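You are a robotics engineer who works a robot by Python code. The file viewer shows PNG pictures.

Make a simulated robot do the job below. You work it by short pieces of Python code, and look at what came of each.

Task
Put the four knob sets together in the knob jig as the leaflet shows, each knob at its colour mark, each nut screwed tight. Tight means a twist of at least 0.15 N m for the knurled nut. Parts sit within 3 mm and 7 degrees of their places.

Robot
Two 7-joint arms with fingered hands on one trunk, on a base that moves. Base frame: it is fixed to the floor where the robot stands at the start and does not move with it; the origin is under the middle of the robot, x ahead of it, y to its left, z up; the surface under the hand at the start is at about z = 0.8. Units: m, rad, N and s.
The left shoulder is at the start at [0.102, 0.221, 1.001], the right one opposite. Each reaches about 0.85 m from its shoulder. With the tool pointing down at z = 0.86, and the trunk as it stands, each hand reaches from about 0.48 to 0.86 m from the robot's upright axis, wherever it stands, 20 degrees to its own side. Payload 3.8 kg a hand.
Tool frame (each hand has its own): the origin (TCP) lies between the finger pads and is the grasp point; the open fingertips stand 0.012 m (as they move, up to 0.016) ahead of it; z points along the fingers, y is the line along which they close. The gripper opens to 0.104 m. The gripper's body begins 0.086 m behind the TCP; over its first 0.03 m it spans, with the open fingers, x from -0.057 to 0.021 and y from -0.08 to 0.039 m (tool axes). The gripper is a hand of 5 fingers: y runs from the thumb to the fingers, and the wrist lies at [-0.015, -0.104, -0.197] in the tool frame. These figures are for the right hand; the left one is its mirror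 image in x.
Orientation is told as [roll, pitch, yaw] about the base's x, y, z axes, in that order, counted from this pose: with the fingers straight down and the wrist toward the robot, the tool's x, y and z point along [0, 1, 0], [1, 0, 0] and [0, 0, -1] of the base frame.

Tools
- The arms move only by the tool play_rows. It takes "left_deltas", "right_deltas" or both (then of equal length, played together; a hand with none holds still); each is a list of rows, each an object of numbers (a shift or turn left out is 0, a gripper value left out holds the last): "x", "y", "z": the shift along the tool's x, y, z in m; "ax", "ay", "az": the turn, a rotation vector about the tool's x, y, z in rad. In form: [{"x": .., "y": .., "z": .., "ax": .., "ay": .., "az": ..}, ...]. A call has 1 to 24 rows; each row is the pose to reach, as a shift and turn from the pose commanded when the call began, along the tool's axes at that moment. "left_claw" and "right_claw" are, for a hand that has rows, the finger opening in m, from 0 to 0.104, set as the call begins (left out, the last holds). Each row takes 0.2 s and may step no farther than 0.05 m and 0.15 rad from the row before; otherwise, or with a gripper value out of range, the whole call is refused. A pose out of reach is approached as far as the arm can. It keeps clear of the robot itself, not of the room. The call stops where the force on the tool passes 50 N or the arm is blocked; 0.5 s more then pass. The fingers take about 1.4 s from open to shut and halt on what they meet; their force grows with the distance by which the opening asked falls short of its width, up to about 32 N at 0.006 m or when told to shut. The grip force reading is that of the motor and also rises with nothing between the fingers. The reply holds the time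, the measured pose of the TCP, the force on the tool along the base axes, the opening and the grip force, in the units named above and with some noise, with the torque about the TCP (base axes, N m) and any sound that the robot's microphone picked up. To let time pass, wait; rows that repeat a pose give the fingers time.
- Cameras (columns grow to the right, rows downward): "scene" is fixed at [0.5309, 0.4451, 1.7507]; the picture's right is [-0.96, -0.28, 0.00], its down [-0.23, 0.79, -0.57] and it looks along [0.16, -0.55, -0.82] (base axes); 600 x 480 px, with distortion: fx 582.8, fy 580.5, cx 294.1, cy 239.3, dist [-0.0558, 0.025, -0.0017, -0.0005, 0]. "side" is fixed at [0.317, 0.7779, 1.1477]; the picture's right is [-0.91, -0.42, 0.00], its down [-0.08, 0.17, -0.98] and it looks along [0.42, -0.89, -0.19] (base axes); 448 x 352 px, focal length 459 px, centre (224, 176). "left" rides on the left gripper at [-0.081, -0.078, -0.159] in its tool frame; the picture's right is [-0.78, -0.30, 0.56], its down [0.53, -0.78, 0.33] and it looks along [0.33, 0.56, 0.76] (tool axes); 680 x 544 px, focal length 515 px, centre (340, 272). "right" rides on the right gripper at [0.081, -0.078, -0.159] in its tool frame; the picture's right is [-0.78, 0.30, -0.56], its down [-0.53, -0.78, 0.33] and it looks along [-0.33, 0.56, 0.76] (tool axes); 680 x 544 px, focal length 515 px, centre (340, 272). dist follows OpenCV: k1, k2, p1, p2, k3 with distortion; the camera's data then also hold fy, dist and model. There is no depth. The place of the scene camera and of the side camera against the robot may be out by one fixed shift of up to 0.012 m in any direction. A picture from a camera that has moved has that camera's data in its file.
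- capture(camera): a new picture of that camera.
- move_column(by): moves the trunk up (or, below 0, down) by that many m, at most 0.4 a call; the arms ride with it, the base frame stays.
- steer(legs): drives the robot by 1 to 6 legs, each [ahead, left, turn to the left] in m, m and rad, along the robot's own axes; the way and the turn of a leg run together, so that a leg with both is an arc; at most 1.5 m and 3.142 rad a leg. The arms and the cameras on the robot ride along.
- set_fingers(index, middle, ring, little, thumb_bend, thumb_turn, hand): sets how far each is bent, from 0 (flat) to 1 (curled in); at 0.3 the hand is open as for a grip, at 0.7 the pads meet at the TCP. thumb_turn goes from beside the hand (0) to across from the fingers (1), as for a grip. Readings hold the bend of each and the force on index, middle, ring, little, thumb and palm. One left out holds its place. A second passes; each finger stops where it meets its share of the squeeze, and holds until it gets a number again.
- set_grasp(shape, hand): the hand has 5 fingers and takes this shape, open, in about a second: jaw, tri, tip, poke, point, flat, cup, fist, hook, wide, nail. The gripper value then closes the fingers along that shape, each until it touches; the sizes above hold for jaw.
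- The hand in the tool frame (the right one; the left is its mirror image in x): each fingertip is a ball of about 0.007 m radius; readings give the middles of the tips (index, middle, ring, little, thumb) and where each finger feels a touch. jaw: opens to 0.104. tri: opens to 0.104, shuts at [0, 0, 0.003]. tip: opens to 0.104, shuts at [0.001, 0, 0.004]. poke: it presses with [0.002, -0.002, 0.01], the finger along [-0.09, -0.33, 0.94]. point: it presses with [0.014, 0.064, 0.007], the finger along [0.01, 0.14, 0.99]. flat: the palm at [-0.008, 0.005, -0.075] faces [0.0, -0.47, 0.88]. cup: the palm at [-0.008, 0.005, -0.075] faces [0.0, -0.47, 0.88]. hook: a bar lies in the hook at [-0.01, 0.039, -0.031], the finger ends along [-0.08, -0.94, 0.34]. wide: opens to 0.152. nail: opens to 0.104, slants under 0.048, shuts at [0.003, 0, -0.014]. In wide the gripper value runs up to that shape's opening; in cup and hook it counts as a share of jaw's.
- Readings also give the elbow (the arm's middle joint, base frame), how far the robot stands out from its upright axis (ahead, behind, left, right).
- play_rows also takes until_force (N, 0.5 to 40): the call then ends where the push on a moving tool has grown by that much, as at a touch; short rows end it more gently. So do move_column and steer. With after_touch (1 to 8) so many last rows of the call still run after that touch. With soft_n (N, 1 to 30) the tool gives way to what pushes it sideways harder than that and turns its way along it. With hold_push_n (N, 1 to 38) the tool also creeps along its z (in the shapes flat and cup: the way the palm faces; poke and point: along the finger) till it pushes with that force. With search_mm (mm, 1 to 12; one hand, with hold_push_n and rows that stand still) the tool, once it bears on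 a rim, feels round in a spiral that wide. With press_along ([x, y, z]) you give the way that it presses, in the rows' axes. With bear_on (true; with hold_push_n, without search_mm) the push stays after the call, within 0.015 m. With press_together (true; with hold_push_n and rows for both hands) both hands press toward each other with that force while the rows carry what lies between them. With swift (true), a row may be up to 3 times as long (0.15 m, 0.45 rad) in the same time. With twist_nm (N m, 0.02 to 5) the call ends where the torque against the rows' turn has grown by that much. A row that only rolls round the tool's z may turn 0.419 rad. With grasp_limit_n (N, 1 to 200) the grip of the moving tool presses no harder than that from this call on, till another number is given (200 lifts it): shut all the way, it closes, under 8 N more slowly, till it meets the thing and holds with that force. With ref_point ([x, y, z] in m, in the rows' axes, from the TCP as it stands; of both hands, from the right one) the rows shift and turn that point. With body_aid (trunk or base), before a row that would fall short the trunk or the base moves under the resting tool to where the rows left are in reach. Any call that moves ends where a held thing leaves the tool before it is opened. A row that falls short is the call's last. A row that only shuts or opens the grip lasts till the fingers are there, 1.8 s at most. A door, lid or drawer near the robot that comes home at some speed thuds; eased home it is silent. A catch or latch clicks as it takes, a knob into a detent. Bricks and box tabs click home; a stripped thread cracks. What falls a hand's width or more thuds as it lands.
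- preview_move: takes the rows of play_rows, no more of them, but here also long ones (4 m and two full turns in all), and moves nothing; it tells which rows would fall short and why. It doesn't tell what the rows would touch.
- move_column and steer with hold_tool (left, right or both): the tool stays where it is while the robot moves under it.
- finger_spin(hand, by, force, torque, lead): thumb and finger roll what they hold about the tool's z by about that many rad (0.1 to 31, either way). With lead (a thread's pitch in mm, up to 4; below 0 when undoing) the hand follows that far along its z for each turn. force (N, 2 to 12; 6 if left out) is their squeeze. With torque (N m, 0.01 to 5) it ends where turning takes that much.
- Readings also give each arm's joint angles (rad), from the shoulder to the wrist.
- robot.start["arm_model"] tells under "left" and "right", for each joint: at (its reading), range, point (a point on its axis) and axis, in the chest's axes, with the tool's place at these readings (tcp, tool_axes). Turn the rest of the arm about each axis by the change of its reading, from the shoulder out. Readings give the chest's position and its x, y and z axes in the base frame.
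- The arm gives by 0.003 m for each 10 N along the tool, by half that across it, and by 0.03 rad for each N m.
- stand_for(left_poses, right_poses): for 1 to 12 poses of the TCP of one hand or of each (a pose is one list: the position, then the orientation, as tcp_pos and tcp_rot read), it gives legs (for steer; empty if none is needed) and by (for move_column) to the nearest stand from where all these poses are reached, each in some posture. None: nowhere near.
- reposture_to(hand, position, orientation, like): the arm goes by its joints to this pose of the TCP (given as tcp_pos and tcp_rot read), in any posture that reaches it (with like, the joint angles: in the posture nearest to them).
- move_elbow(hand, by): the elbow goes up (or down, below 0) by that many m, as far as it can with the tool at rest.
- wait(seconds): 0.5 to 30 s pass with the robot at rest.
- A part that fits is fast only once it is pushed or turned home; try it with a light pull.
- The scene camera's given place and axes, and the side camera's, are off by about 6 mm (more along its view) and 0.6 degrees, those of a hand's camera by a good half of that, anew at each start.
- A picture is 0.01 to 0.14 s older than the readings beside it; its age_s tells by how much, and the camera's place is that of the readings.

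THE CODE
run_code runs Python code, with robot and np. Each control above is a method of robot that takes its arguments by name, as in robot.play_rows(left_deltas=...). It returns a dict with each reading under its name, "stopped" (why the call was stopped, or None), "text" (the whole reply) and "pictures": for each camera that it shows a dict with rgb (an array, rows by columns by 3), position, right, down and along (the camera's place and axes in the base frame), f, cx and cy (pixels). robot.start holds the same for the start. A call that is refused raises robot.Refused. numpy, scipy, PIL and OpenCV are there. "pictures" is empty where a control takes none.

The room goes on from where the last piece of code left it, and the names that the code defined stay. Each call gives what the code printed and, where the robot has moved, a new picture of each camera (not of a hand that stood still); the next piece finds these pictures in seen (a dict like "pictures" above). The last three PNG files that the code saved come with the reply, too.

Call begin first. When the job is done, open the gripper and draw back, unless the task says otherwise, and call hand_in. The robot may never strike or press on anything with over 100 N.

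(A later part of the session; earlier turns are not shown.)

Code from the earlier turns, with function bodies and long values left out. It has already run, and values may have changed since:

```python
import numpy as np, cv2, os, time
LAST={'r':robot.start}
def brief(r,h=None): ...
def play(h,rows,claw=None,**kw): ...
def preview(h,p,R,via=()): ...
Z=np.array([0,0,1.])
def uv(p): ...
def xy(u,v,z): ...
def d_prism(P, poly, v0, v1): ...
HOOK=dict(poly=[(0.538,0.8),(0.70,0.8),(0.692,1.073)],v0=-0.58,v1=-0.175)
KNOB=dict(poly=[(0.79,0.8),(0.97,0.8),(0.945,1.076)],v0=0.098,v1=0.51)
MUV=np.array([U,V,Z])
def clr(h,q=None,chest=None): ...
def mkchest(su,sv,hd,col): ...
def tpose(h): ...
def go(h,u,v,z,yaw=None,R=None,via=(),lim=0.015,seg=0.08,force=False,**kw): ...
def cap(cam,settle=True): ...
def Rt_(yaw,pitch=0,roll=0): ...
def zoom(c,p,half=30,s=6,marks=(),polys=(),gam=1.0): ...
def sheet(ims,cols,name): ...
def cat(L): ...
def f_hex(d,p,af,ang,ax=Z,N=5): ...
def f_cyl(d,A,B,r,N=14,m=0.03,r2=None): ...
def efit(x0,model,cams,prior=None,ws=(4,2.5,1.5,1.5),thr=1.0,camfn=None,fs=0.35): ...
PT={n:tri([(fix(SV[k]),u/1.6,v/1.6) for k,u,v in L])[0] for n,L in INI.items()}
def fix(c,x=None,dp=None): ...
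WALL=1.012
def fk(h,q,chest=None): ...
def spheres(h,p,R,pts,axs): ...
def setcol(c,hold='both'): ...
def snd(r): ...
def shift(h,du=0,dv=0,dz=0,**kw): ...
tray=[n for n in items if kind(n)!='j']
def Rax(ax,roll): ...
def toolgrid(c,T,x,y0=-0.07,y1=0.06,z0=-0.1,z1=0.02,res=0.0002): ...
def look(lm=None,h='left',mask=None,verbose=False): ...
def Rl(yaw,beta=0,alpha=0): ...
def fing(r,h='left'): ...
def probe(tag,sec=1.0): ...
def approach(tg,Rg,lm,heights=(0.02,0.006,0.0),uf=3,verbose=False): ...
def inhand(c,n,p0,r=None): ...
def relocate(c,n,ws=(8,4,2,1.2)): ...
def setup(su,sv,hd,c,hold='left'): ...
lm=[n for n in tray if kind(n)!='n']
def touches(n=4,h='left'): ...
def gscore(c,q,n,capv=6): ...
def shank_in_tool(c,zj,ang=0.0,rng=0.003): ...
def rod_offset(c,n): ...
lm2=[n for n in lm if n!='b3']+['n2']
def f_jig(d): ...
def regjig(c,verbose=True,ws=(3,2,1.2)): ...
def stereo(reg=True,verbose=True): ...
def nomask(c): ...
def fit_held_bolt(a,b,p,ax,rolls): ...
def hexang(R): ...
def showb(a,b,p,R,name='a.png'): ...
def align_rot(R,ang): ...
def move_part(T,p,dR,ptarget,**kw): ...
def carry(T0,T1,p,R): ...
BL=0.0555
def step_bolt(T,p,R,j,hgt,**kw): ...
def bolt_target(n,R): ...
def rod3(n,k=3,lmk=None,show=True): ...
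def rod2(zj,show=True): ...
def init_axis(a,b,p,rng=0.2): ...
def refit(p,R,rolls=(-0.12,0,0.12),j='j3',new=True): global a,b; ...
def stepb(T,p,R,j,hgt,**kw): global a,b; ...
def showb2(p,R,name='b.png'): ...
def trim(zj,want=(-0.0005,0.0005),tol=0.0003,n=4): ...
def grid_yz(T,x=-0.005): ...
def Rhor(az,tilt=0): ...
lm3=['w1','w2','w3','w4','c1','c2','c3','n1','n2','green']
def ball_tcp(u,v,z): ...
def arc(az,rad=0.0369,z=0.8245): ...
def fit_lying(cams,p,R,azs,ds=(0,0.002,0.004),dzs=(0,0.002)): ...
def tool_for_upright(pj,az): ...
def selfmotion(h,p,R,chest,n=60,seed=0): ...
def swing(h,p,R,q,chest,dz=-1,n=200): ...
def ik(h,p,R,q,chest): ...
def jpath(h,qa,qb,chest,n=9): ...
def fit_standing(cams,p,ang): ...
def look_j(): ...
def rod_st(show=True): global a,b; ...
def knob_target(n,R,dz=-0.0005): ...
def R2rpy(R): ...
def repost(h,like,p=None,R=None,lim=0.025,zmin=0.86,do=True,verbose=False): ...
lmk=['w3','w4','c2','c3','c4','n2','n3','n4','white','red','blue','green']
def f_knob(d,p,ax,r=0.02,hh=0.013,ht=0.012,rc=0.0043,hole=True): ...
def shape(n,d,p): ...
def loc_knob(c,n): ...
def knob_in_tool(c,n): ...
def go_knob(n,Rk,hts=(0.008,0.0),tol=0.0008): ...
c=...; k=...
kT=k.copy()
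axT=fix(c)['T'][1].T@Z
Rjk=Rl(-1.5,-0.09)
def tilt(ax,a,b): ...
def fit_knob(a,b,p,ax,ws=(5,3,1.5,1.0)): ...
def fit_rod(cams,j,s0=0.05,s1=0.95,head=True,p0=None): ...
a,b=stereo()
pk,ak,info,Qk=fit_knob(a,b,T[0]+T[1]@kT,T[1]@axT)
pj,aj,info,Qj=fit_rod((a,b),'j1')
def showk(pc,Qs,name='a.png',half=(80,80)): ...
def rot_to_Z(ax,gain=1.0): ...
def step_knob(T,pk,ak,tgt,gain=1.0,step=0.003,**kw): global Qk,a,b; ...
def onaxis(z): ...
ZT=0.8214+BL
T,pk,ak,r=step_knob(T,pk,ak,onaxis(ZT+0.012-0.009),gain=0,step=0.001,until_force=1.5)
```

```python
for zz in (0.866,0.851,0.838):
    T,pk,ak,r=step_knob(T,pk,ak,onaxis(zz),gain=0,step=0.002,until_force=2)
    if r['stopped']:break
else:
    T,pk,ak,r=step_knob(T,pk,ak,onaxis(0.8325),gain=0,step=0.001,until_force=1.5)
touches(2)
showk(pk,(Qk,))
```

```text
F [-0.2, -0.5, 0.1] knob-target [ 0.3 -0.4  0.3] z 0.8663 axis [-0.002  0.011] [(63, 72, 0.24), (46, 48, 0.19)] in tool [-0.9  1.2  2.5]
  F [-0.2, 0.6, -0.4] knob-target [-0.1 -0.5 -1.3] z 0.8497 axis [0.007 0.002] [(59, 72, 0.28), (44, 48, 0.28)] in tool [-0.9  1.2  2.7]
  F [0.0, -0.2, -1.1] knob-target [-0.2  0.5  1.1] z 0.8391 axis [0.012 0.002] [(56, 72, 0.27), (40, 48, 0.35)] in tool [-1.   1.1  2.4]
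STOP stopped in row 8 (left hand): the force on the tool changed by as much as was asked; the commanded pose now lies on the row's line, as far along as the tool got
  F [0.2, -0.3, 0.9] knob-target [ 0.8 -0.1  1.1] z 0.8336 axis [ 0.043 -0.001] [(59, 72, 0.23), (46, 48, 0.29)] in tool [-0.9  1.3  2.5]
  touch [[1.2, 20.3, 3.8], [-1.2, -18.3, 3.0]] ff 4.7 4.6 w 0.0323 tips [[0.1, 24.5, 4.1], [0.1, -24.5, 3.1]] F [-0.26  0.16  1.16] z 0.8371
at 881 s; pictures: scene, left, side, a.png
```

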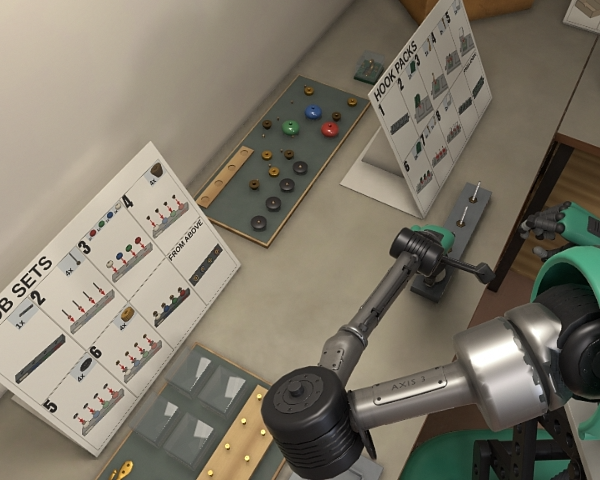

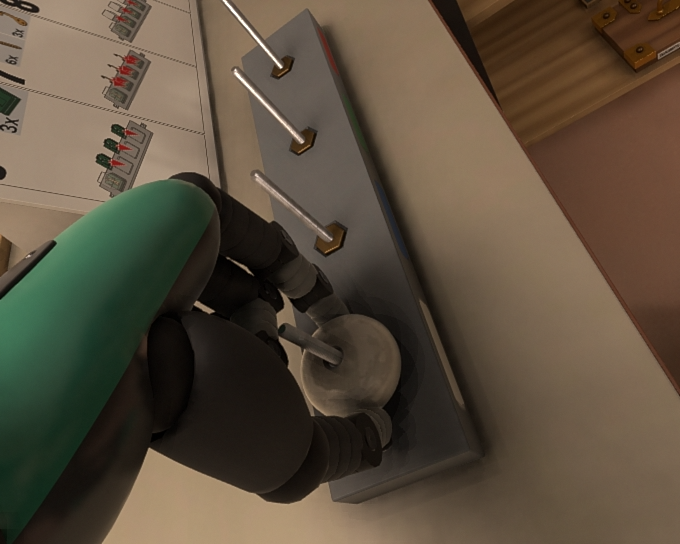

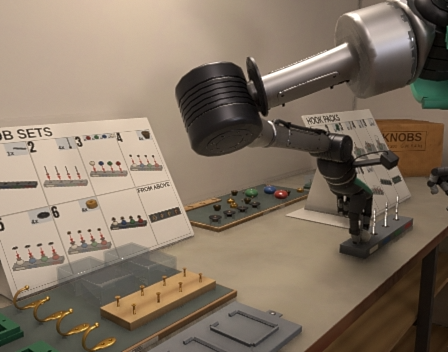

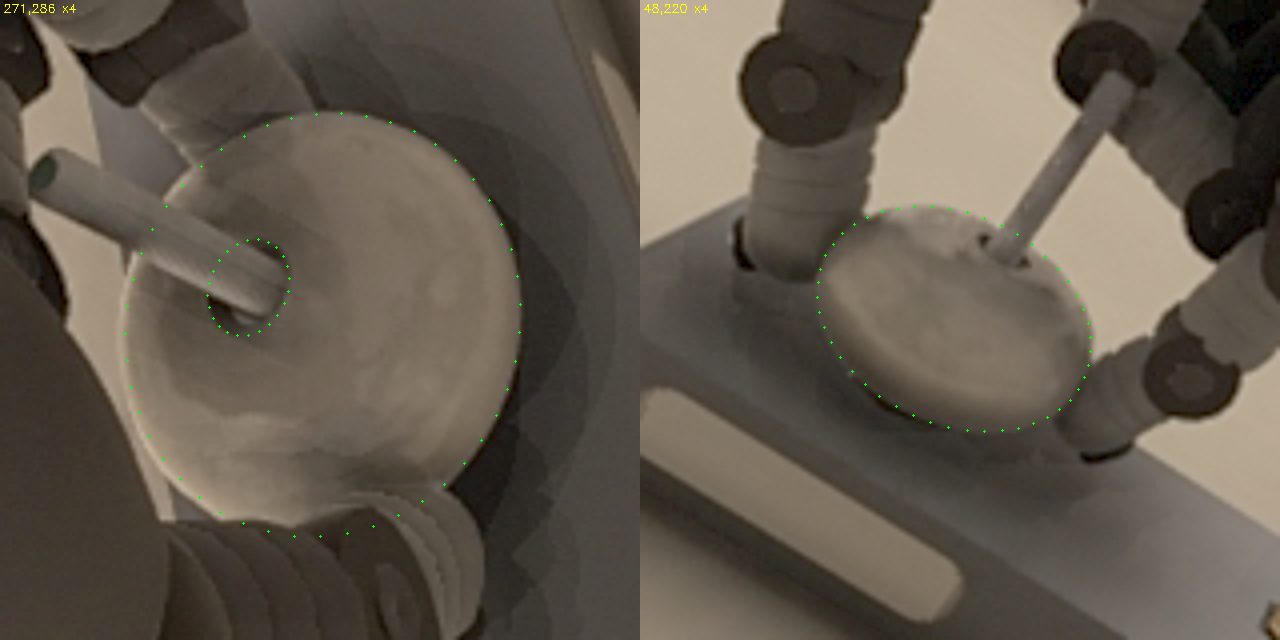

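```python
r=play('left',[{}]*3,claw=0.05);snd(r)
r=shift('left',du=0.001,dz=0.03,step=0.005,until_force=2)
r=shift('left',dz=0.05,step=0.01,until_force=2)
a,b=stereo(verbose=False);pk,ak,info,Qk=fit_knob(a,b,onaxis(0.8335),Z);print(np.round(uv(pk-PT['j1'])*1000,1),uv(ak),info)
showk(pk+Z*0.01,(Qk,))
go('left',0.62,-0.03,0.92,yaw=-1.4)
Rr_=Rl(-1.85,-0.05,0);tg=knob_target('red',Rr_)
for yw in (-1.6,-1.75,-1.9):
  for st in [(0.08,-0.10,-1.03,0.10),(0.08,-0.10,-1.03,0.05),(0.08,-0.05,-1.03,0.05),(0.08,-0.05,-1.03,0.0)]:
    ch=mkchest(*st);out=[]
    for q0 in ([1.0,1.0,-0.32,0.87,1.55,-1.44,-1.24],[-1.0,2.1,0.7,0.7,2.75,-1.25,-1.36]):
        q=ik('left',tg,Rl(yw,-0.05),q0,ch);e=np.linalg.norm(fk('left',q,ch)[0]-tg);out.append((np.round(q,2).tolist(),round(e,3),clr('left',q,ch)['hook']))
    print(yw,st,out)
```

```text
[-0.  -0.5 12.9] [0.0081 0.0067 0.9999] [(70, 72, 0.21), (45, 48, 0.28)]
left at [ 0.623  -0.0285  0.92  ] -1.403 {'hook': (0.104, 'idx'), 'knob': (0.219, 'lit'), 'wall': (0.326, 'lit'), 'table': (0.222, 'elbow')} q [-0.654, 1.185, 0.642, 2.07, 1.351, -0.949, -0.152]
-1.6 (0.08, -0.1, -1.03, 0.1) [([0.84, 1.06, -0.29, 0.99, 1.56, -1.32, -0.97], np.float64(0.0), (0.026, 'cam')), ([-1.01, 1.97, 0.64, 0.99, 2.73, -0.91, -1.26], np.float64(0.0), (0.026, 'cam'))]
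-1.6 (0.08, -0.1, -1.03, 0.05) [([0.86, 1.16, -0.22, 1.13, 1.61, -1.39, -0.87], np.float64(0.0), (0.026, 'cam')), ([-0.64, 1.86, 0.55, 1.13, 2.52, -0.98, -1.1], np.float64(0.0), (0.026, 'cam'))]
-1.6 (0.08, -0.05, -1.03, 0.05) [([1.07, 1.03, -0.34, 1.02, 1.48, -1.41, -0.85], np.float64(0.0), (0.026, 'cam')), ([-0.8, 2.01, 0.62, 1.02, 2.64, -0.95, -1.11], np.float64(0.0), (0.026, 'cam'))]
-1.6 (0.08, -0.05, -1.03, 0.0) [([1.16, 1.1, -0.3, 1.13, 1.5, -1.5, -0.76], np.float64(0.0), (0.026, 'cam')), ([-0.49, 1.95, 0.54, 1.13, 2.5, -1.03, -0.99], np.float64(0.0), (0.026, 'cam'))]
-1.75 (0.08, -0.1, -1.03, 0.1) [([0.97, 1.0, -0.33, 0.84, 1.54, -1.44, -1.16], np.float64(0.0), (0.039, 'fore')), ([-1.12, 2.03, 0.71, 0.84, 2.8, -1.06, -1.43], np.float64(0.0), (0.04, 'cam'))]
-1.75 (0.08, -0.1, -1.03, 0.05) [([0.99, 1.1, -0.27, 1.01, 1.59, -1.51, -1.05], np.float64(0.0), (0.04, 'cam')), ([-0.77, 1.92, 0.63, 1.01, 2.62, -1.11, -1.29], np.float64(0.0), (0.04, 'cam'))]
-1.75 (0.08, -0.05, -1.03, 0.05) [([1.18, 0.97, -0.37, 0.88, 1.48, -1.51, -1.04], np.float64(0.0), (0.04, 'cam')), ([-0.91, 2.07, 0.7, 0.88, 2.72, -1.09, -1.29], np.float64(0.0), (0.04, 'cam'))]
-1.75 (0.08, -0.05, -1.03, 0.0) [([1.26, 1.04, -0.33, 1.0, 1.5, -1.6, -0.94], np.float64(0.0), (0.04, 'cam')), ([-0.61, 2.0, 0.62, 1.01, 2.6, -1.15, -1.18], np.float64(0.0), (0.04, 'cam'))]
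-1.9 (0.08, -0.1, -1.03, 0.1) [([1.12, 0.94, -0.39, 0.66, 1.5, -1.55, -1.36], np.float64(0.0), (0.028, 'fore')), ([-1.15, 2.12, 0.74, 0.67, 2.86, -1.22, -1.6], np.float64(0.031), (0.037, 'fore'))]
-1.9 (0.08, -0.1, -1.03, 0.05) [([1.13, 1.04, -0.33, 0.87, 1.56, -1.62, -1.23], np.float64(0.0), (0.039, 'fore')), ([-0.89, 1.99, 0.7, 0.87, 2.7, -1.24, -1.46], np.float64(0.0), (0.048, 'fore'))]
-1.9 (0.08, -0.05, -1.03, 0.05) [([1.31, 0.91, -0.42, 0.71, 1.45, -1.61, -1.24], np.float64(0.0), (0.039, 'fore')), ([-1.02, 2.15, 0.76, 0.71, 2.79, -1.25, -1.46], np.float64(0.0), (0.048, 'fore'))]
-1.9 (0.08, -0.05, -1.03, 0.0) [([1.38, 0.98, -0.38, 0.86, 1.48, -1.7, -1.12], np.float64(0.0), (0.045, 'fore')), ([-0.72, 2.06, 0.69, 0.86, 2.67, -1.29, -1.35], np.float64(0.0), (0.055, 'cam'))]
at 889 s; pictures: scene, left, side, a.png
```

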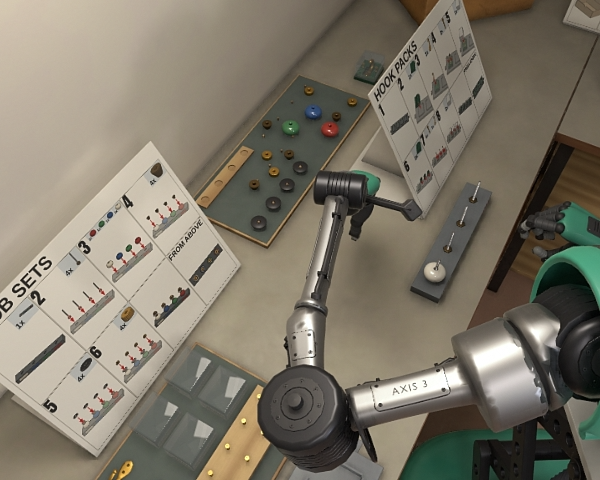

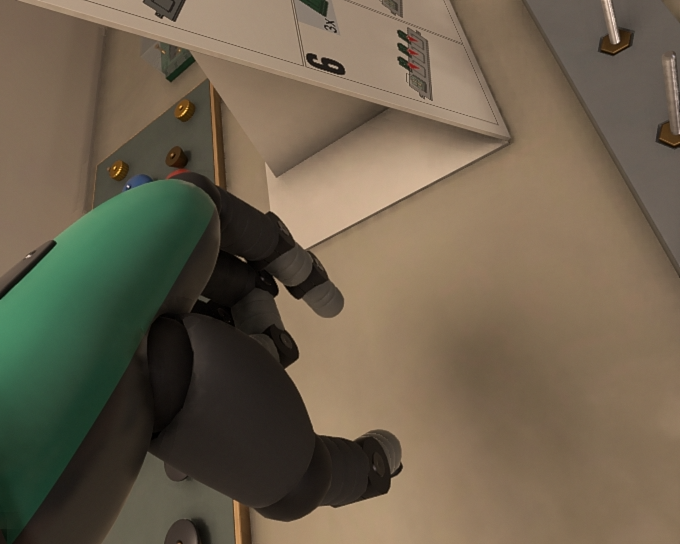

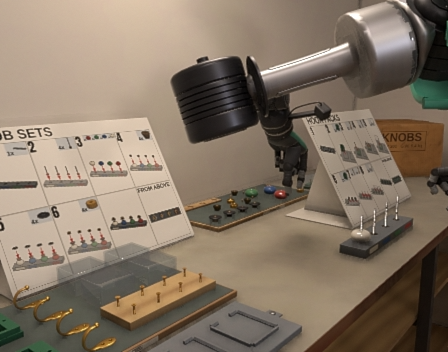

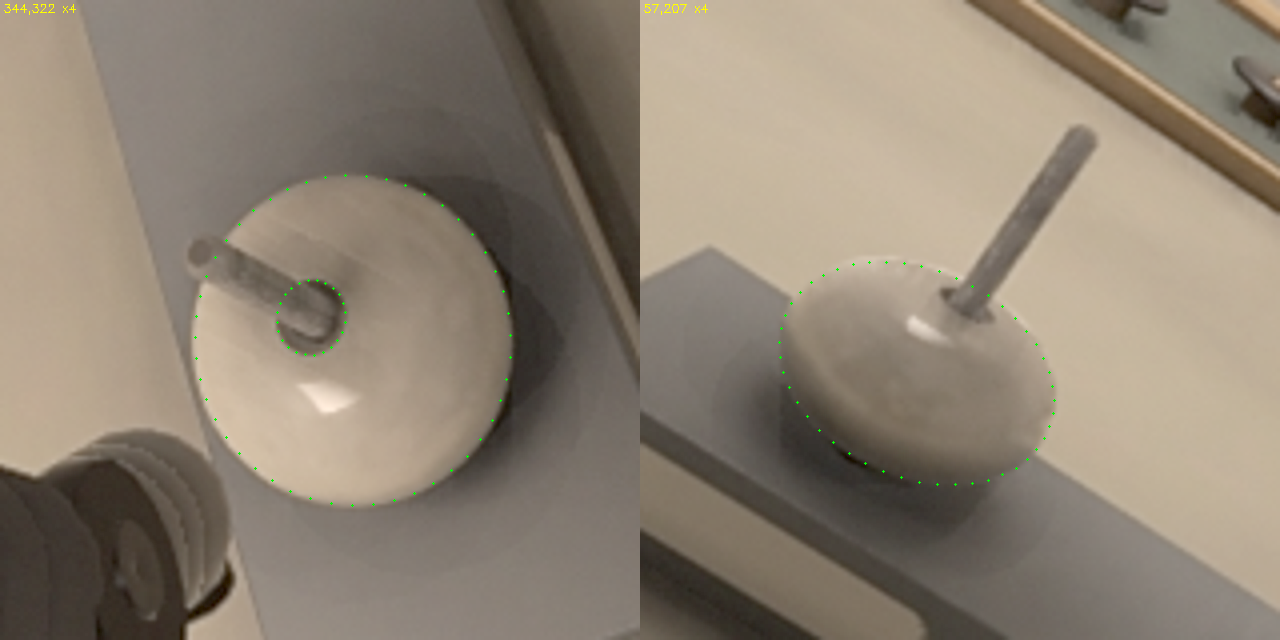

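```python
def clear_all(h,q,chest=None):
    p,R,pts,axs=fk(h,q,chest);C,rr,nm=spheres(h,p,R,pts,axs);Q=C@MUV.T
    du=np.maximum(0,0.378-Q[:,0]);tab=np.hypot(du,np.maximum(0,Q[:,2]-0.85))-rr
    jg=np.sqrt(np.maximum(0,np.abs(Q[:,0]-0.474)-0.02)**2+np.maximum(0,np.abs(Q[:,1]+0.155)-0.125)**2+np.maximum(0,Q[:,2]-0.88)**2)-rr
    tab=np.minimum(tab,jg);tab[:11]=1
    D=np.array([d_prism(Q,**HOOK)-rr,d_prism(Q,**KNOB)-rr,WALL-Q[:,0]-rr,tab])
    return D,nm,p,R,pts
setcol(0.10)
go('left',0.80,-0.11,0.885,yaw=-1.6,via=[(0.74,-0.05,0.90,-1.4)])
setup(0.08,-0.05,-1.03,0.03)
print(clr('left'),clr('right'),LAST['r']['left_joint angles'],tpose('right'))
Rr_=Rl(-1.85,-0.09,0);tg=knob_target('red',Rr_);t=uv(tg)
go('left',t[0],t[1],t[2]+0.04,R=Rr_,via=[(0.825,-0.17,0.875,Rr_)],claw=0.047)
print(preview('left',tg,Rr_))
c=look(lmk,verbose=True);k,p=knob_in_tool(c,'red')
```

```text
col 0.1 None
left at [ 0.8    -0.1098  0.8845] -1.593 {'hook': (0.096, 'idx'), 'knob': (0.088, 'wrist'), 'wall': (0.137, 'wrist'), 'table': (0.177, 'wrist')} q [-0.866, 1.951, 0.66, 1.143, 2.491, -0.869, -1.026]
stand [ 0.0762 -0.0502 -1.0269] None [0.474, 0.358, 0.716, 0.417] None
col 0.03 None
{'hook': (0.094, 'idx'), 'knob': (0.087, 'wrist'), 'wall': (0.137, 'wrist'), 'table': (0.072, 'elbow')} {'hook': (0.195, 'tip'), 'knob': (0.582, 'tip'), 'wall': (0.635, 'tip'), 'table': (0.211, 'wrist')} [-0.443, 1.295, 1.08, 1.436, 1.827, -1.485, -0.906] (array([ 0.3565, -0.3008,  0.9061]), np.float64(0.14909142453120044))
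left at [ 0.8238 -0.2914  0.8682] -1.854 {'hook': (0.052, 'fore'), 'knob': (0.225, 'fore'), 'wall': (0.074, 'wrist'), 'table': (0.125, 'upper')} q [-0.922, 2.131, 0.843, 0.691, 2.667, -1.367, -1.309]
every row is in reach
left fingertips at the last pose, as now bent (base frame): [[0.709, -0.511, 0.823], [0.738, -0.487, 0.873], [0.753, -0.493, 0.88], [0.764, -0.498, 0.886], [0.74, -0.457, 0.824]]
reg ['red'] [-0.3  0.1 -0.1  0.   0.  -0. ] [0.]
  knob in tool [ 2.6  1.5 43.5] [(67, 72, 0.17)] tcp z 0.8685
at 903 s; pictures: scene, right, left, side
```

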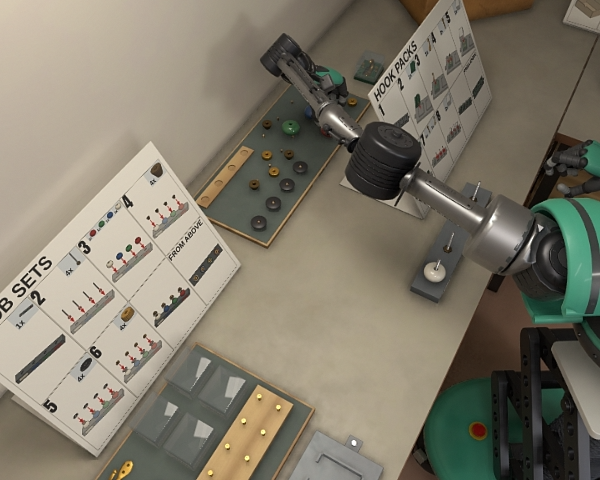

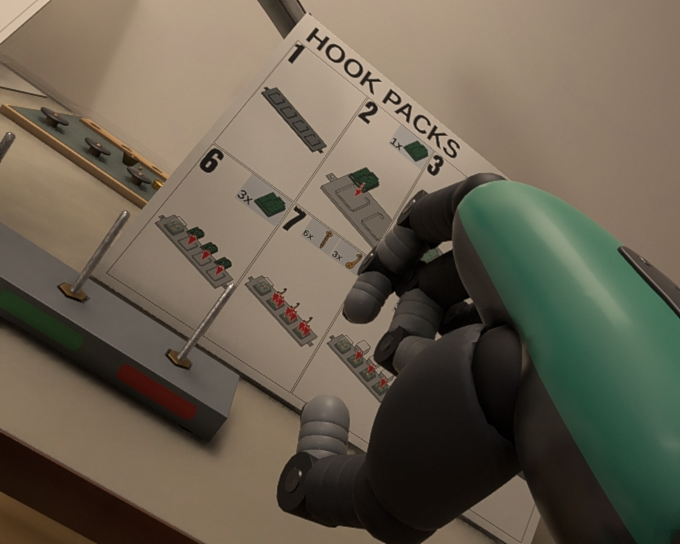

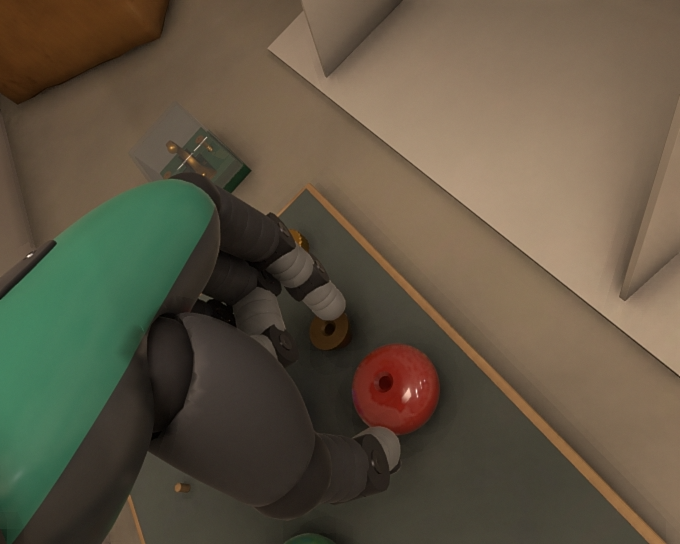

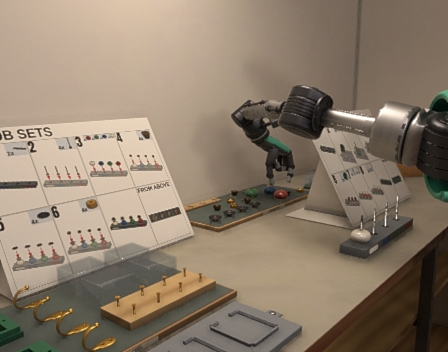

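```python
def grab_knob(n,Rk):
    global kT,axT
    ok,c,p=go_knob(n,Rk,hts=(0.02,0.006,0.0))
    z=[zoom(c,p,80,4,gam=0.7,polys=[f_knob(fix(c),p,Z,0.0198,0.0145,0.012,0.0044)[0]])];print(clr('left'))
    if ok:
        r=play('left',[{}]*5,claw=0.0,grasp_limit_n=5);brief(r,'left');m,F=touches(2)
        c=look(lmk);k,p=knob_in_tool(c,n);kT=k.copy();axT=fix(c)['T'][1].T@Z
        if np.isnan(m).any(): ok=False
        else:
            r=shift('left',dz=0.04,step=0.005);m,F=touches(1);c=cap('left');T=fix(c)['T'];p=T[0]+T[1]@kT
            for L in (tray,lm,lm2,lmk,lm3):
                if n in L:L.remove(n)
        z.append(zoom(c,p,80,4,gam=0.7,polys=[f_knob(fix(c),p,Z,0.0198,0.0145,0.012,0.0044)[0]]))
    sheet(z,2,'a.png');return ok
print(grab_knob('red',Rr_))
```

```text
knob in tool [ 2.6  1.6 43.5] [(68, 72, 0.2)] tcp z 0.8685
  knob in tool [ 2.5 -0.1 21.9] [(69, 72, 0.21)] tcp z 0.8471
  knob in tool [-0.8  0.2  9.9] [(72, 72, 0.23)] tcp z 0.8354
no landmarks
  knob in tool [ 0.  -0.5  3.9] [(70, 72, 0.35)] tcp z 0.8282
no landmarks
  knob in tool [-1.   0.2  2.1] [(71, 72, 0.29)] tcp z 0.8271
{'hook': (0.049, 'fore'), 'knob': (0.22, 'fore'), 'wall': (0.078, 'wrist'), 'table': (0.116, 'wrist')}
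left t 911.4 p [0.7259, -0.4846, 0.8272] rot [-0.09, 0.001, -2.1] F [0.7, 0.4, 0.5] M [0.0, -0.04, -0.01] w 0.0312 gf 4.8 stop None
  touch [[-1.2, 17.9, 3.6], [1.2, -20.2, 2.9]] ff 5.1 5.1 w 0.0312 tips [[0.9, 21.5, 4.5], [-0.7, -25.8, 2.4]] F [ 0.18 -0.08  0.26] z 0.8272
no landmarks
  knob in tool [-1.  -0.7  2.2] [(65, 72, 0.32)] tcp z 0.8272
  touch [[-0.7, 18.2, 3.6], [0.6, -20.5, 3.0]] ff 4.9 5.2 w 0.0311 tips [[0.9, 21.5, 4.5], [-0.7, -25.8, 2.4]] F [ 0.2  -0.14 -0.49] z 0.8664
True
at 916 s; pictures: scene, left, side, a.png
```

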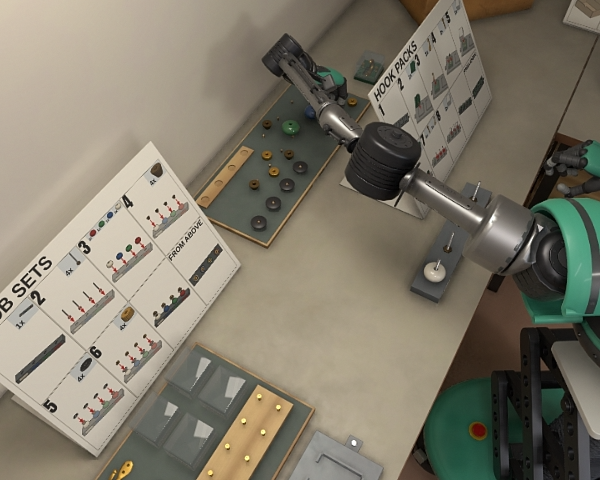

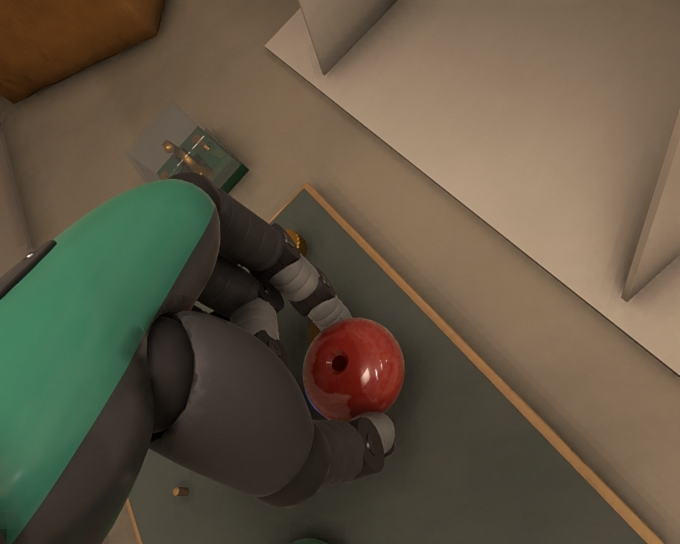

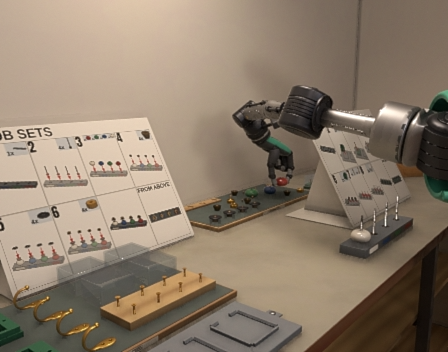

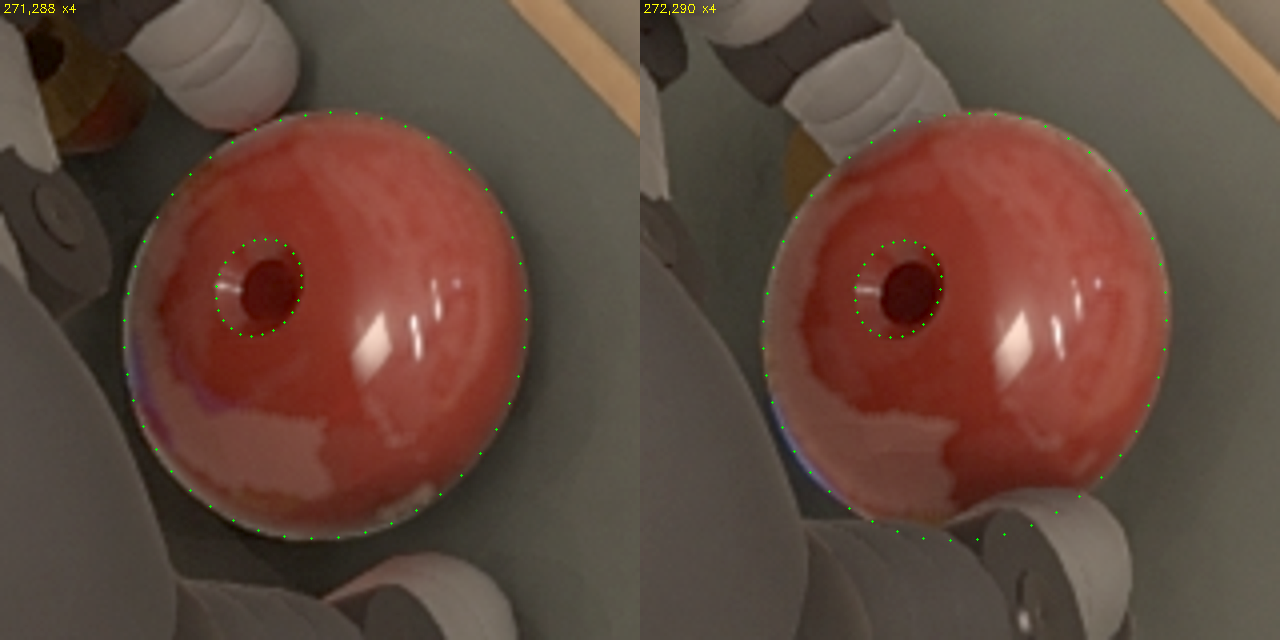

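```python
def to_jig(j,Rjk,z=0.912,sv=None,zr=0.905):
    v=uv(PT[j])[1];sv={'j1':0.12,'j2':0.10,'j3':0.08,'j4':0.06}[j] if sv is None else sv
    setcol(0.14);setup(0.08,sv,-1.03,0.18)
    via=[(0.72,-0.04,0.90,Rjk),(0.57,-0.04,z,Rjk)]+([(0.478,-0.11,z,Rjk)] if v<-0.13 else [])
    go('left',uv(PT[j])[0]+0.001,v,z,R=Rjk,via=via);touches(1)
    go('right',0.355,v-0.087,zr,R=Rt_(0.15,-0.8))
go('left',0.80,-0.11,0.885,R=Rl(-1.6,-0.09),via=[(0.825,-0.17,0.875,Rr_)])
to_jig('j4',Rl(-1.55,-0.09))
a,b=stereo();T=fix(a)['T']
pk,ak,info,Qk=fit_knob(a,b,T[0]+T[1]@kT,T[1]@axT);print('knob',uv(pk),uv(ak),info,T[1].T@(pk-T[0]))
pj,aj,info,Qj=fit_rod((a,b),'j4');print('rod',uv(pj),uv(aj),info)
showk(pk-Z*0.02,(Qk,Qj))
```

```text
left at [ 0.8009 -0.1084  0.8841] -1.598 {'hook': (0.099, 'idx'), 'knob': (0.076, 'wrist'), 'wall': (0.119, 'wrist'), 'table': (0.078, 'elbow')} q [-0.333, 1.354, 0.963, 1.326, 1.89, -1.539, -0.899]
col 0.14 None
stand [ 0.0819  0.0638 -1.0289] None [0.576, 0.379, 0.674, 0.429] None
col 0.165 None
left at [ 0.4756 -0.2612  0.9129] -1.551 {'hook': (0.078, 'lit'), 'knob': (0.36, 'elbow'), 'wall': (0.376, 'elbow'), 'table': (0.178, 'wrist')} q [-0.843, 2.203, 0.574, 2.032, 1.358, -0.396, 0.667]
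  touch [[-0.7, 17.9, 4.2], [0.9, -20.1, 2.7]] ff 4.9 4.8 w 0.0312 tips [[0.9, 21.5, 4.5], [0.1, -24.7, 2.8]] F [-0.05 -0.26 -0.06] z 0.9129
right at [ 0.3534 -0.3463  0.9046] 0.15 {'hook': (0.197, 'tip'), 'knob': (0.614, 'tip'), 'wall': (0.638, 'tip'), 'table': (0.209, 'wrist')} q [0.515, 0.625, -0.749, 1.731, 1.948, -0.518, -1.23]
  reg left [ 0.4  0.2  0.3 -0.  -0.   0.9] [(46, 172, 0.3)]
  reg right [ 0.6 -1.1 -0.4  0.5  0.6 -0.9] [(63, 172, 0.23)]
knob [ 0.4751 -0.2595  0.9107] [ 0.0056 -0.008   1.    ] [(64, 72, 0.32), (43, 48, 0.45)] [-0.0007 -0.0005  0.003 ]
rod [ 0.4734 -0.2606  0.8214] [ 0.006  -0.0028  1.    ] [(56, 58, 0.22), (55, 58, 0.27)]
at 937 s; pictures: scene, right, left, side, a.png
```

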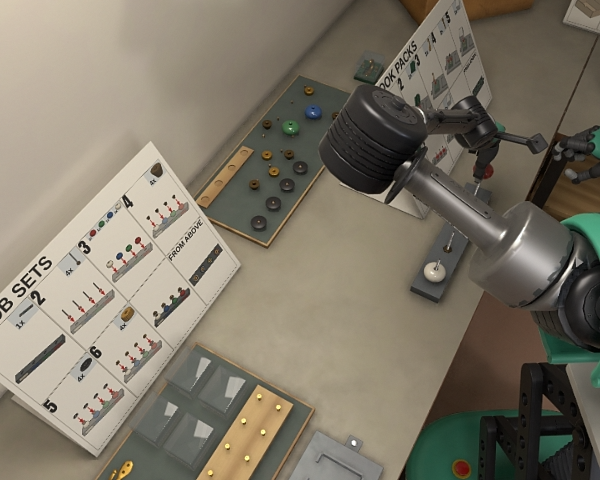

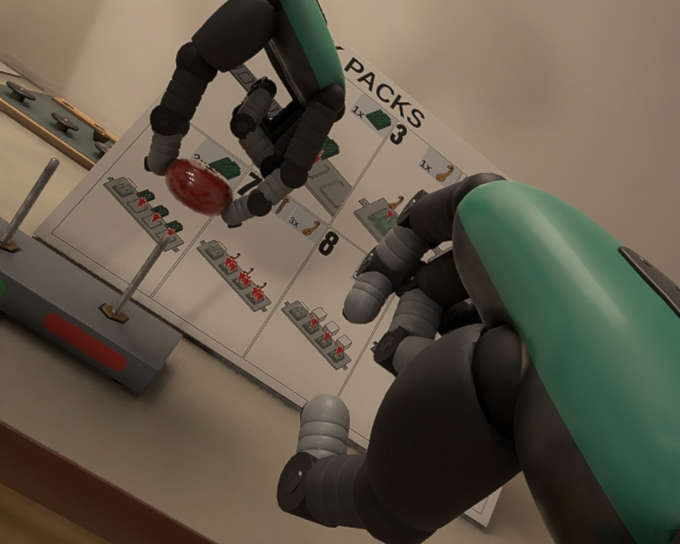

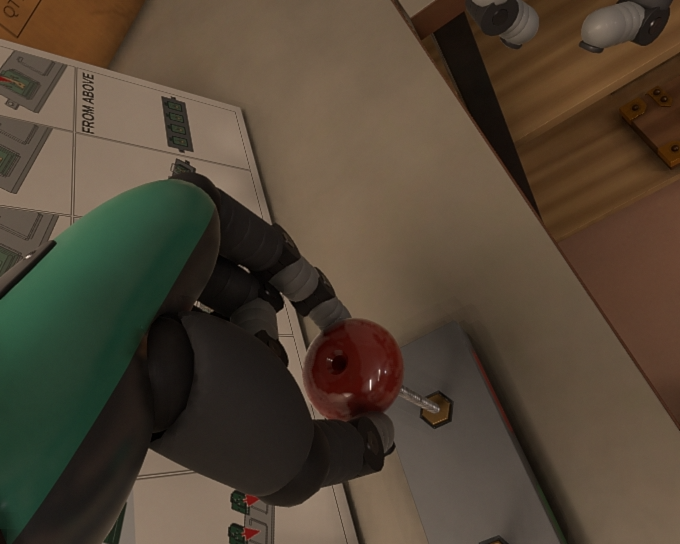

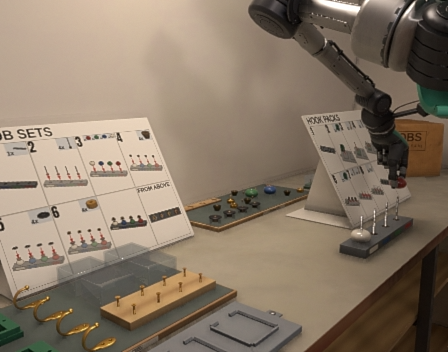

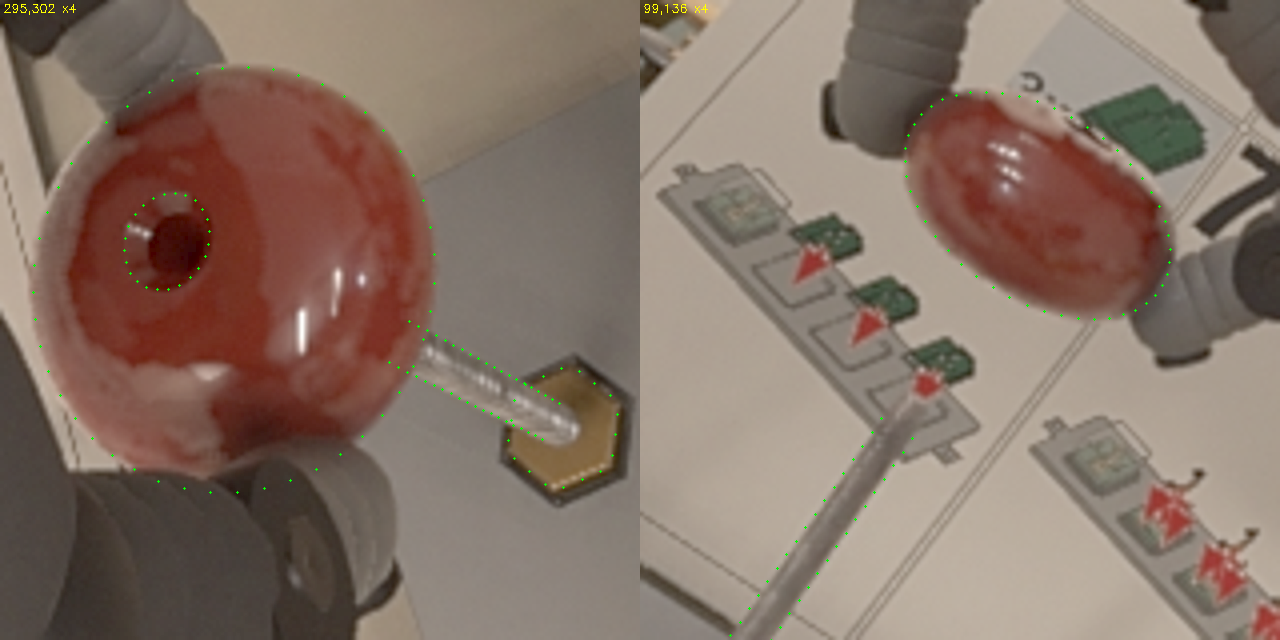

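```python
def put_knob(j):
    global T,pk,ak,pj
    pv=preview('left',T[0]+(onaxis(0.833)-pk),T[1]);print(pv[:60]);assert pv.startswith('every')
    for i in range(3):
        T,pk,ak,r=step_knob(T,pk,ak,onaxis(ZT+0.012+0.003),gain=0.8 if i==0 else 0.5,until_force=1.5)
        if r['stopped']:return False
        if np.linalg.norm((pk-ak*0.012-pj)[:2])<0.0009:break
    T,pk,ak,r=step_knob(T,pk,ak,onaxis(ZT+0.012-0.009),gain=0,step=0.001,until_force=1.5)
    if r['stopped']:return False
    for zz in (0.866,0.851,0.838):
        T,pk,ak,r=step_knob(T,pk,ak,onaxis(zz),gain=0,step=0.002,until_force=2)
        if r['stopped']:return False
    T,pk,ak,r=step_knob(T,pk,ak,onaxis(0.833),gain=0,step=0.001,until_force=1.5)
    return pk[2]<0.836
def leave_knob(j):
    global a,b
    r=play('left',[{}]*3,claw=0.05);snd(r)
    r=shift('left',du=0.001,dz=0.03,step=0.005,until_force=2)
    r=shift('left',dz=0.05,step=0.01,until_force=2)
    a,b=stereo(verbose=False);pk,ak,info,Qk=fit_knob(a,b,onaxis(0.8335),Z);print(np.round(uv(pk-PT[j])*1000,1),uv(ak),info)
    showk(pk+Z*0.01,(Qk,),'b.png')
ok=put_knob('j4');showk(pk,(Qk,));print(ok,LAST['r']['left_joint angles'])
if ok:leave_knob('j4')
```

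```text
every row is in reach
left fingertips at the last pose, as n
  F [0.1, 1.0, -0.3] knob-target [-1.3  1.3  0.1] z 0.892 axis [-0.039  0.007] [(64, 72, 0.24), (43, 48, 0.28)] in tool [-0.6 -0.6  2.5]
  F [-0.2, -0.5, -1.0] knob-target [-0.3 -0.6  0.1] z 0.892 axis [ 0.001 -0.016] [(62, 72, 0.37), (43, 48, 0.37)] in tool [-0.8 -0.9  2.4]
  F [0.0, -0.3, -1.3] knob-target [-0.5  0.2 -0.7] z 0.8792 axis [ 0.015 -0.007] [(65, 72, 0.28), (42, 48, 0.26)] in tool [-0.8 -0.6  3. ]
  F [-0.2, -0.1, 0.1] knob-target [0.1 0.8 0.6] z 0.8666 axis [ 0.027 -0.005] [(64, 72, 0.28), (43, 48, 0.34)] in tool [-0.9 -0.5  3.1]
  F [0.8, 0.2, -0.9] knob-target [ 0.1 -0.1 -0.3] z 0.8507 axis [0.036 0.003] [(64, 72, 0.32), (36, 48, 0.33)] in tool [-0.9 -0.4  3.3]
  F [-0.8, 0.6, -0.5] knob-target [ 0.2 -0.4 -0.2] z 0.8378 axis [ 0.034 -0.008] [(60, 72, 0.26), (36, 48, 0.4)] in tool [-0.9 -0.5  3.3]
STOP stopped in row 6 (left hand): the force on the tool changed by as much as was asked; the commanded pose now lies on the row's line, as far along as the tool got
  F [-0.3, -0.2, 0.9] knob-target [-0.9  0.8  1.4] z 0.8344 axis [ 0.008 -0.008] [(64, 72, 0.28), (38, 48, 0.3)] in tool [-1.3 -1.1  1.9]
True [-1.091, 2.271, 0.595, 1.923, 0.963, -0.271, 0.997]
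[-0.7  0.3 13.5] [0.0053 0.0037 1.    ] [(68, 72, 0.2), (45, 48, 0.32)]
at 961 s; pictures: scene, left, side, a.png, b.png
```

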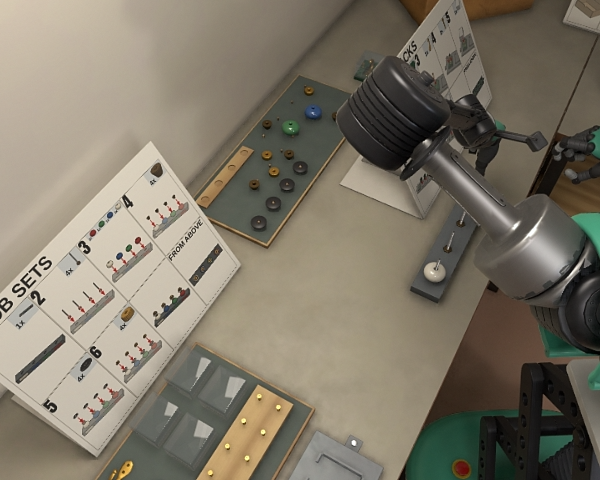

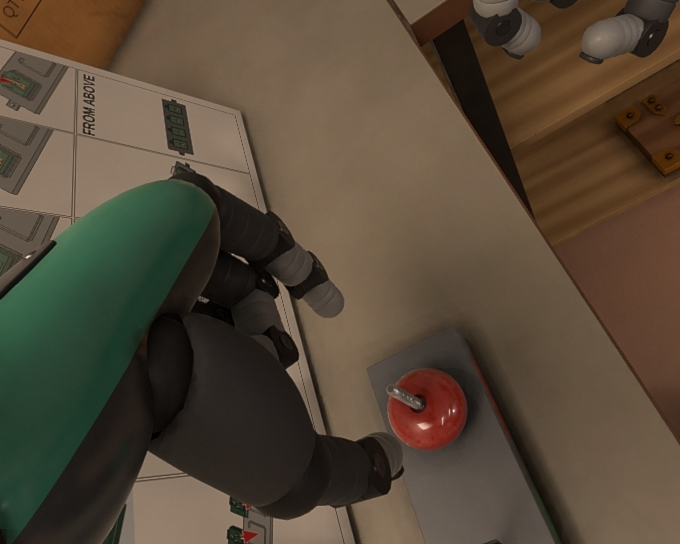

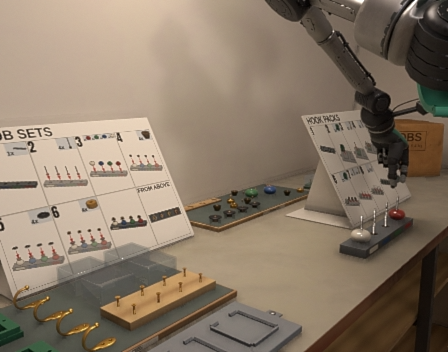

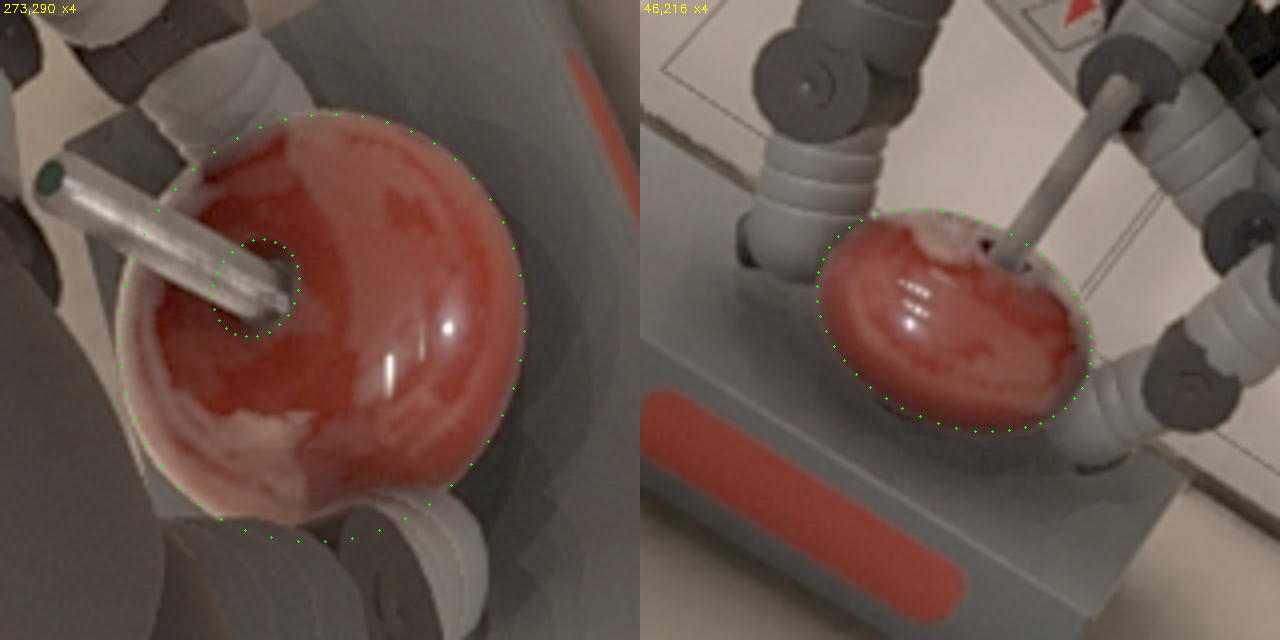

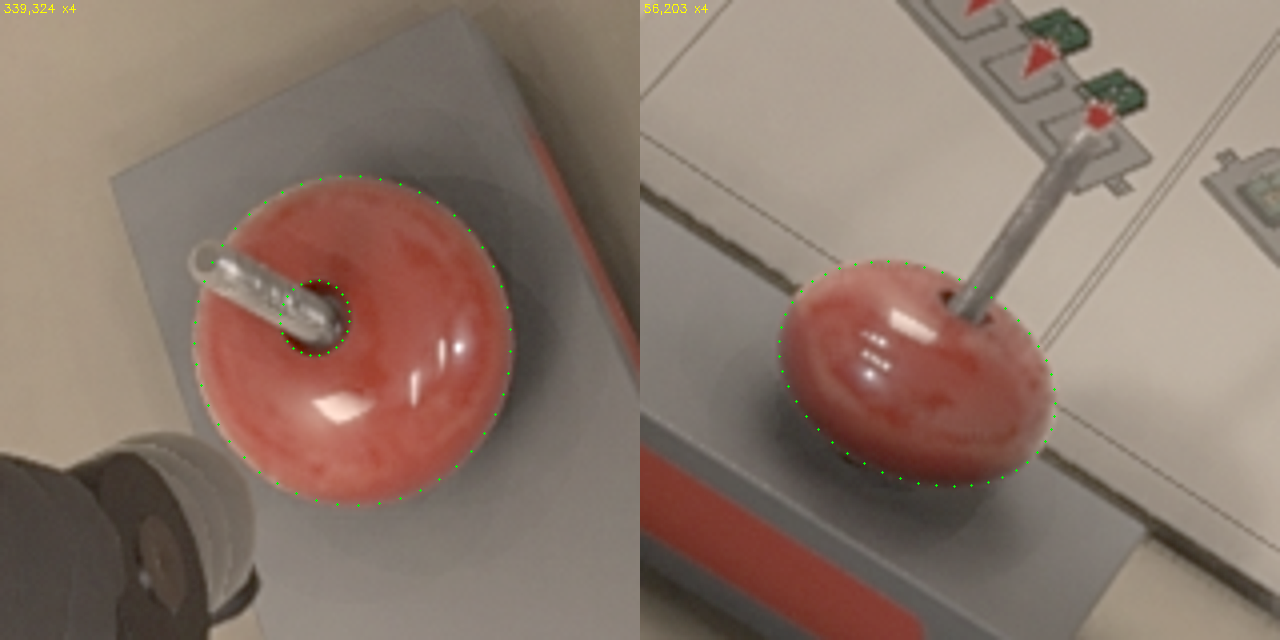

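```python
def to_tray(sv,cc,yw=-1.5,pt=(0.80,-0.11,0.885)):
    v=tpose('left')[0][1]
    go('left',0.62,-0.04,0.92,yaw=-1.45,via=([(0.478,-0.11,0.92,-1.5)] if v<-0.13 else [])+[(0.55,-0.045,0.92,-1.5)])
    setcol(0.11)
    go('left',*pt,yaw=yw,via=[(0.74,-0.05,0.90,-1.4)])
    setup(0.08,sv,-1.03,cc)
    print(clr('left'),LAST['r']['left_joint angles'])
def scan(tg,R,sts,seeds=([1.0,1.0,-0.32,0.87,1.55,-1.44,-1.24],[-1.0,2.1,0.7,0.7,2.75,-1.25,-1.36])):
    for st in sts:
        ch=mkchest(*st);out=[]
        for q0 in seeds:
            q=ik('left',tg,R,q0,ch);e=np.linalg.norm(fk('left',q,ch)[0]-tg);cl=clr('left',q,ch);out.append((np.round(q,2).tolist(),round(float(e),3),cl['hook'],cl['wall'],cl['table'][0]))
        print(st,out)
Rg=Rl(-1.45,-0.09);tg=knob_target('green',Rg);t=uv(tg)
scan(tg,Rg,[(0.08,-0.02,-1.03,0.03),(0.08,-0.05,-1.03,0.03),(0.08,-0.05,-1.03,0.0)])
to_tray(-0.05,0.02)
go('left',t[0],t[1],t[2]+0.04,R=Rg,via=[(0.86,-0.17,0.875,Rg)],claw=0.047)
print(preview('left',tg,Rg))
c=look(lmk,verbose=True);k,p=knob_in_tool(c,'green')
```

```text
(0.08, -0.02, -1.03, 0.03) [([1.84, 0.76, -0.39, 0.03, 1.03, -1.4, -1.22], 0.013, (0.046, 'fore'), (0.049, 'lit'), 0.111), ([-1.15, 2.28, 0.9, 0.23, 2.83, -1.29, -1.19], 0.03, (0.065, 'fore'), (0.045, 'lit'), 0.104)]
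(0.08, -0.05, -1.03, 0.03) [([1.6, 0.91, -0.46, 0.34, 1.28, -1.47, -1.1], 0.0, (0.055, 'elbow'), (0.04, 'wrist'), 0.086), ([-1.12, 2.19, 0.79, 0.34, 2.86, -1.27, -1.21], 0.0, (0.065, 'elbow'), (0.042, 'lit'), 0.104)]
(0.08, -0.05, -1.03, 0.0) [([1.58, 0.98, -0.43, 0.53, 1.31, -1.54, -0.99], 0.0, (0.06, 'elbow'), (0.038, 'wrist'), 0.051), ([-0.88, 2.11, 0.71, 0.53, 2.76, -1.24, -1.14], 0.0, (0.078, 'fore'), (0.04, 'wrist'), 0.085)]
left at [ 0.6203 -0.0413  0.9196] -1.447 {'hook': (0.091, 'idx'), 'knob': (0.229, 'palm'), 'wall': (0.329, 'lit'), 'table': (0.214, 'wrist')} q [-0.108, 2.443, -0.679, 2.145, 0.925, 0.316, 0.934]
col 0.11 None
left at [ 0.7988 -0.1105  0.8854] -1.494 {'hook': (0.094, 'palm'), 'knob': (0.104, 'wrist'), 'wall': (0.15, 'lit'), 'table': (0.177, 'wrist')} q [-0.515, 2.302, -0.288, 1.314, 0.354, 0.705, 1.578]
stand [ 0.078  -0.0527 -1.0299] None [0.537, 0.356, 0.699, 0.484] None
col 0.02 None
{'hook': (0.096, 'palm'), 'knob': (0.104, 'wrist'), 'wall': (0.149, 'lit'), 'table': (0.134, 'upper')} [0.171, 2.423, -0.845, 1.504, 0.363, 0.955, 1.447]
left at [ 0.9021 -0.2528  0.8683] -1.452 {'hook': (0.048, 'fore'), 'knob': (0.182, 'wrist'), 'wall': (0.042, 'lit'), 'table': (0.116, 'upper')} q [-0.89, 2.327, -0.094, 0.389, 0.464, 1.323, 1.845]
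every row is in reach
left fingertips at the last pose, as now bent (base frame): [[0.808, -0.496, 0.823], [0.825, -0.464, 0.873], [0.842, -0.464, 0.88], [0.854, -0.464, 0.886], [0.815, -0.436, 0.824]]
reg ['c4', 'n3', 'n4', 'blue', 'green'] [-1.4 -0.1  0.3 -0.6  0.6  0.4] [0.7 0.1 0.1 0.4 0.3]
  knob in tool [ 2.2  1.3 43.7] [(67, 72, 0.2)] tcp z 0.8681
at 979 s; pictures: scene, right, left, side
```

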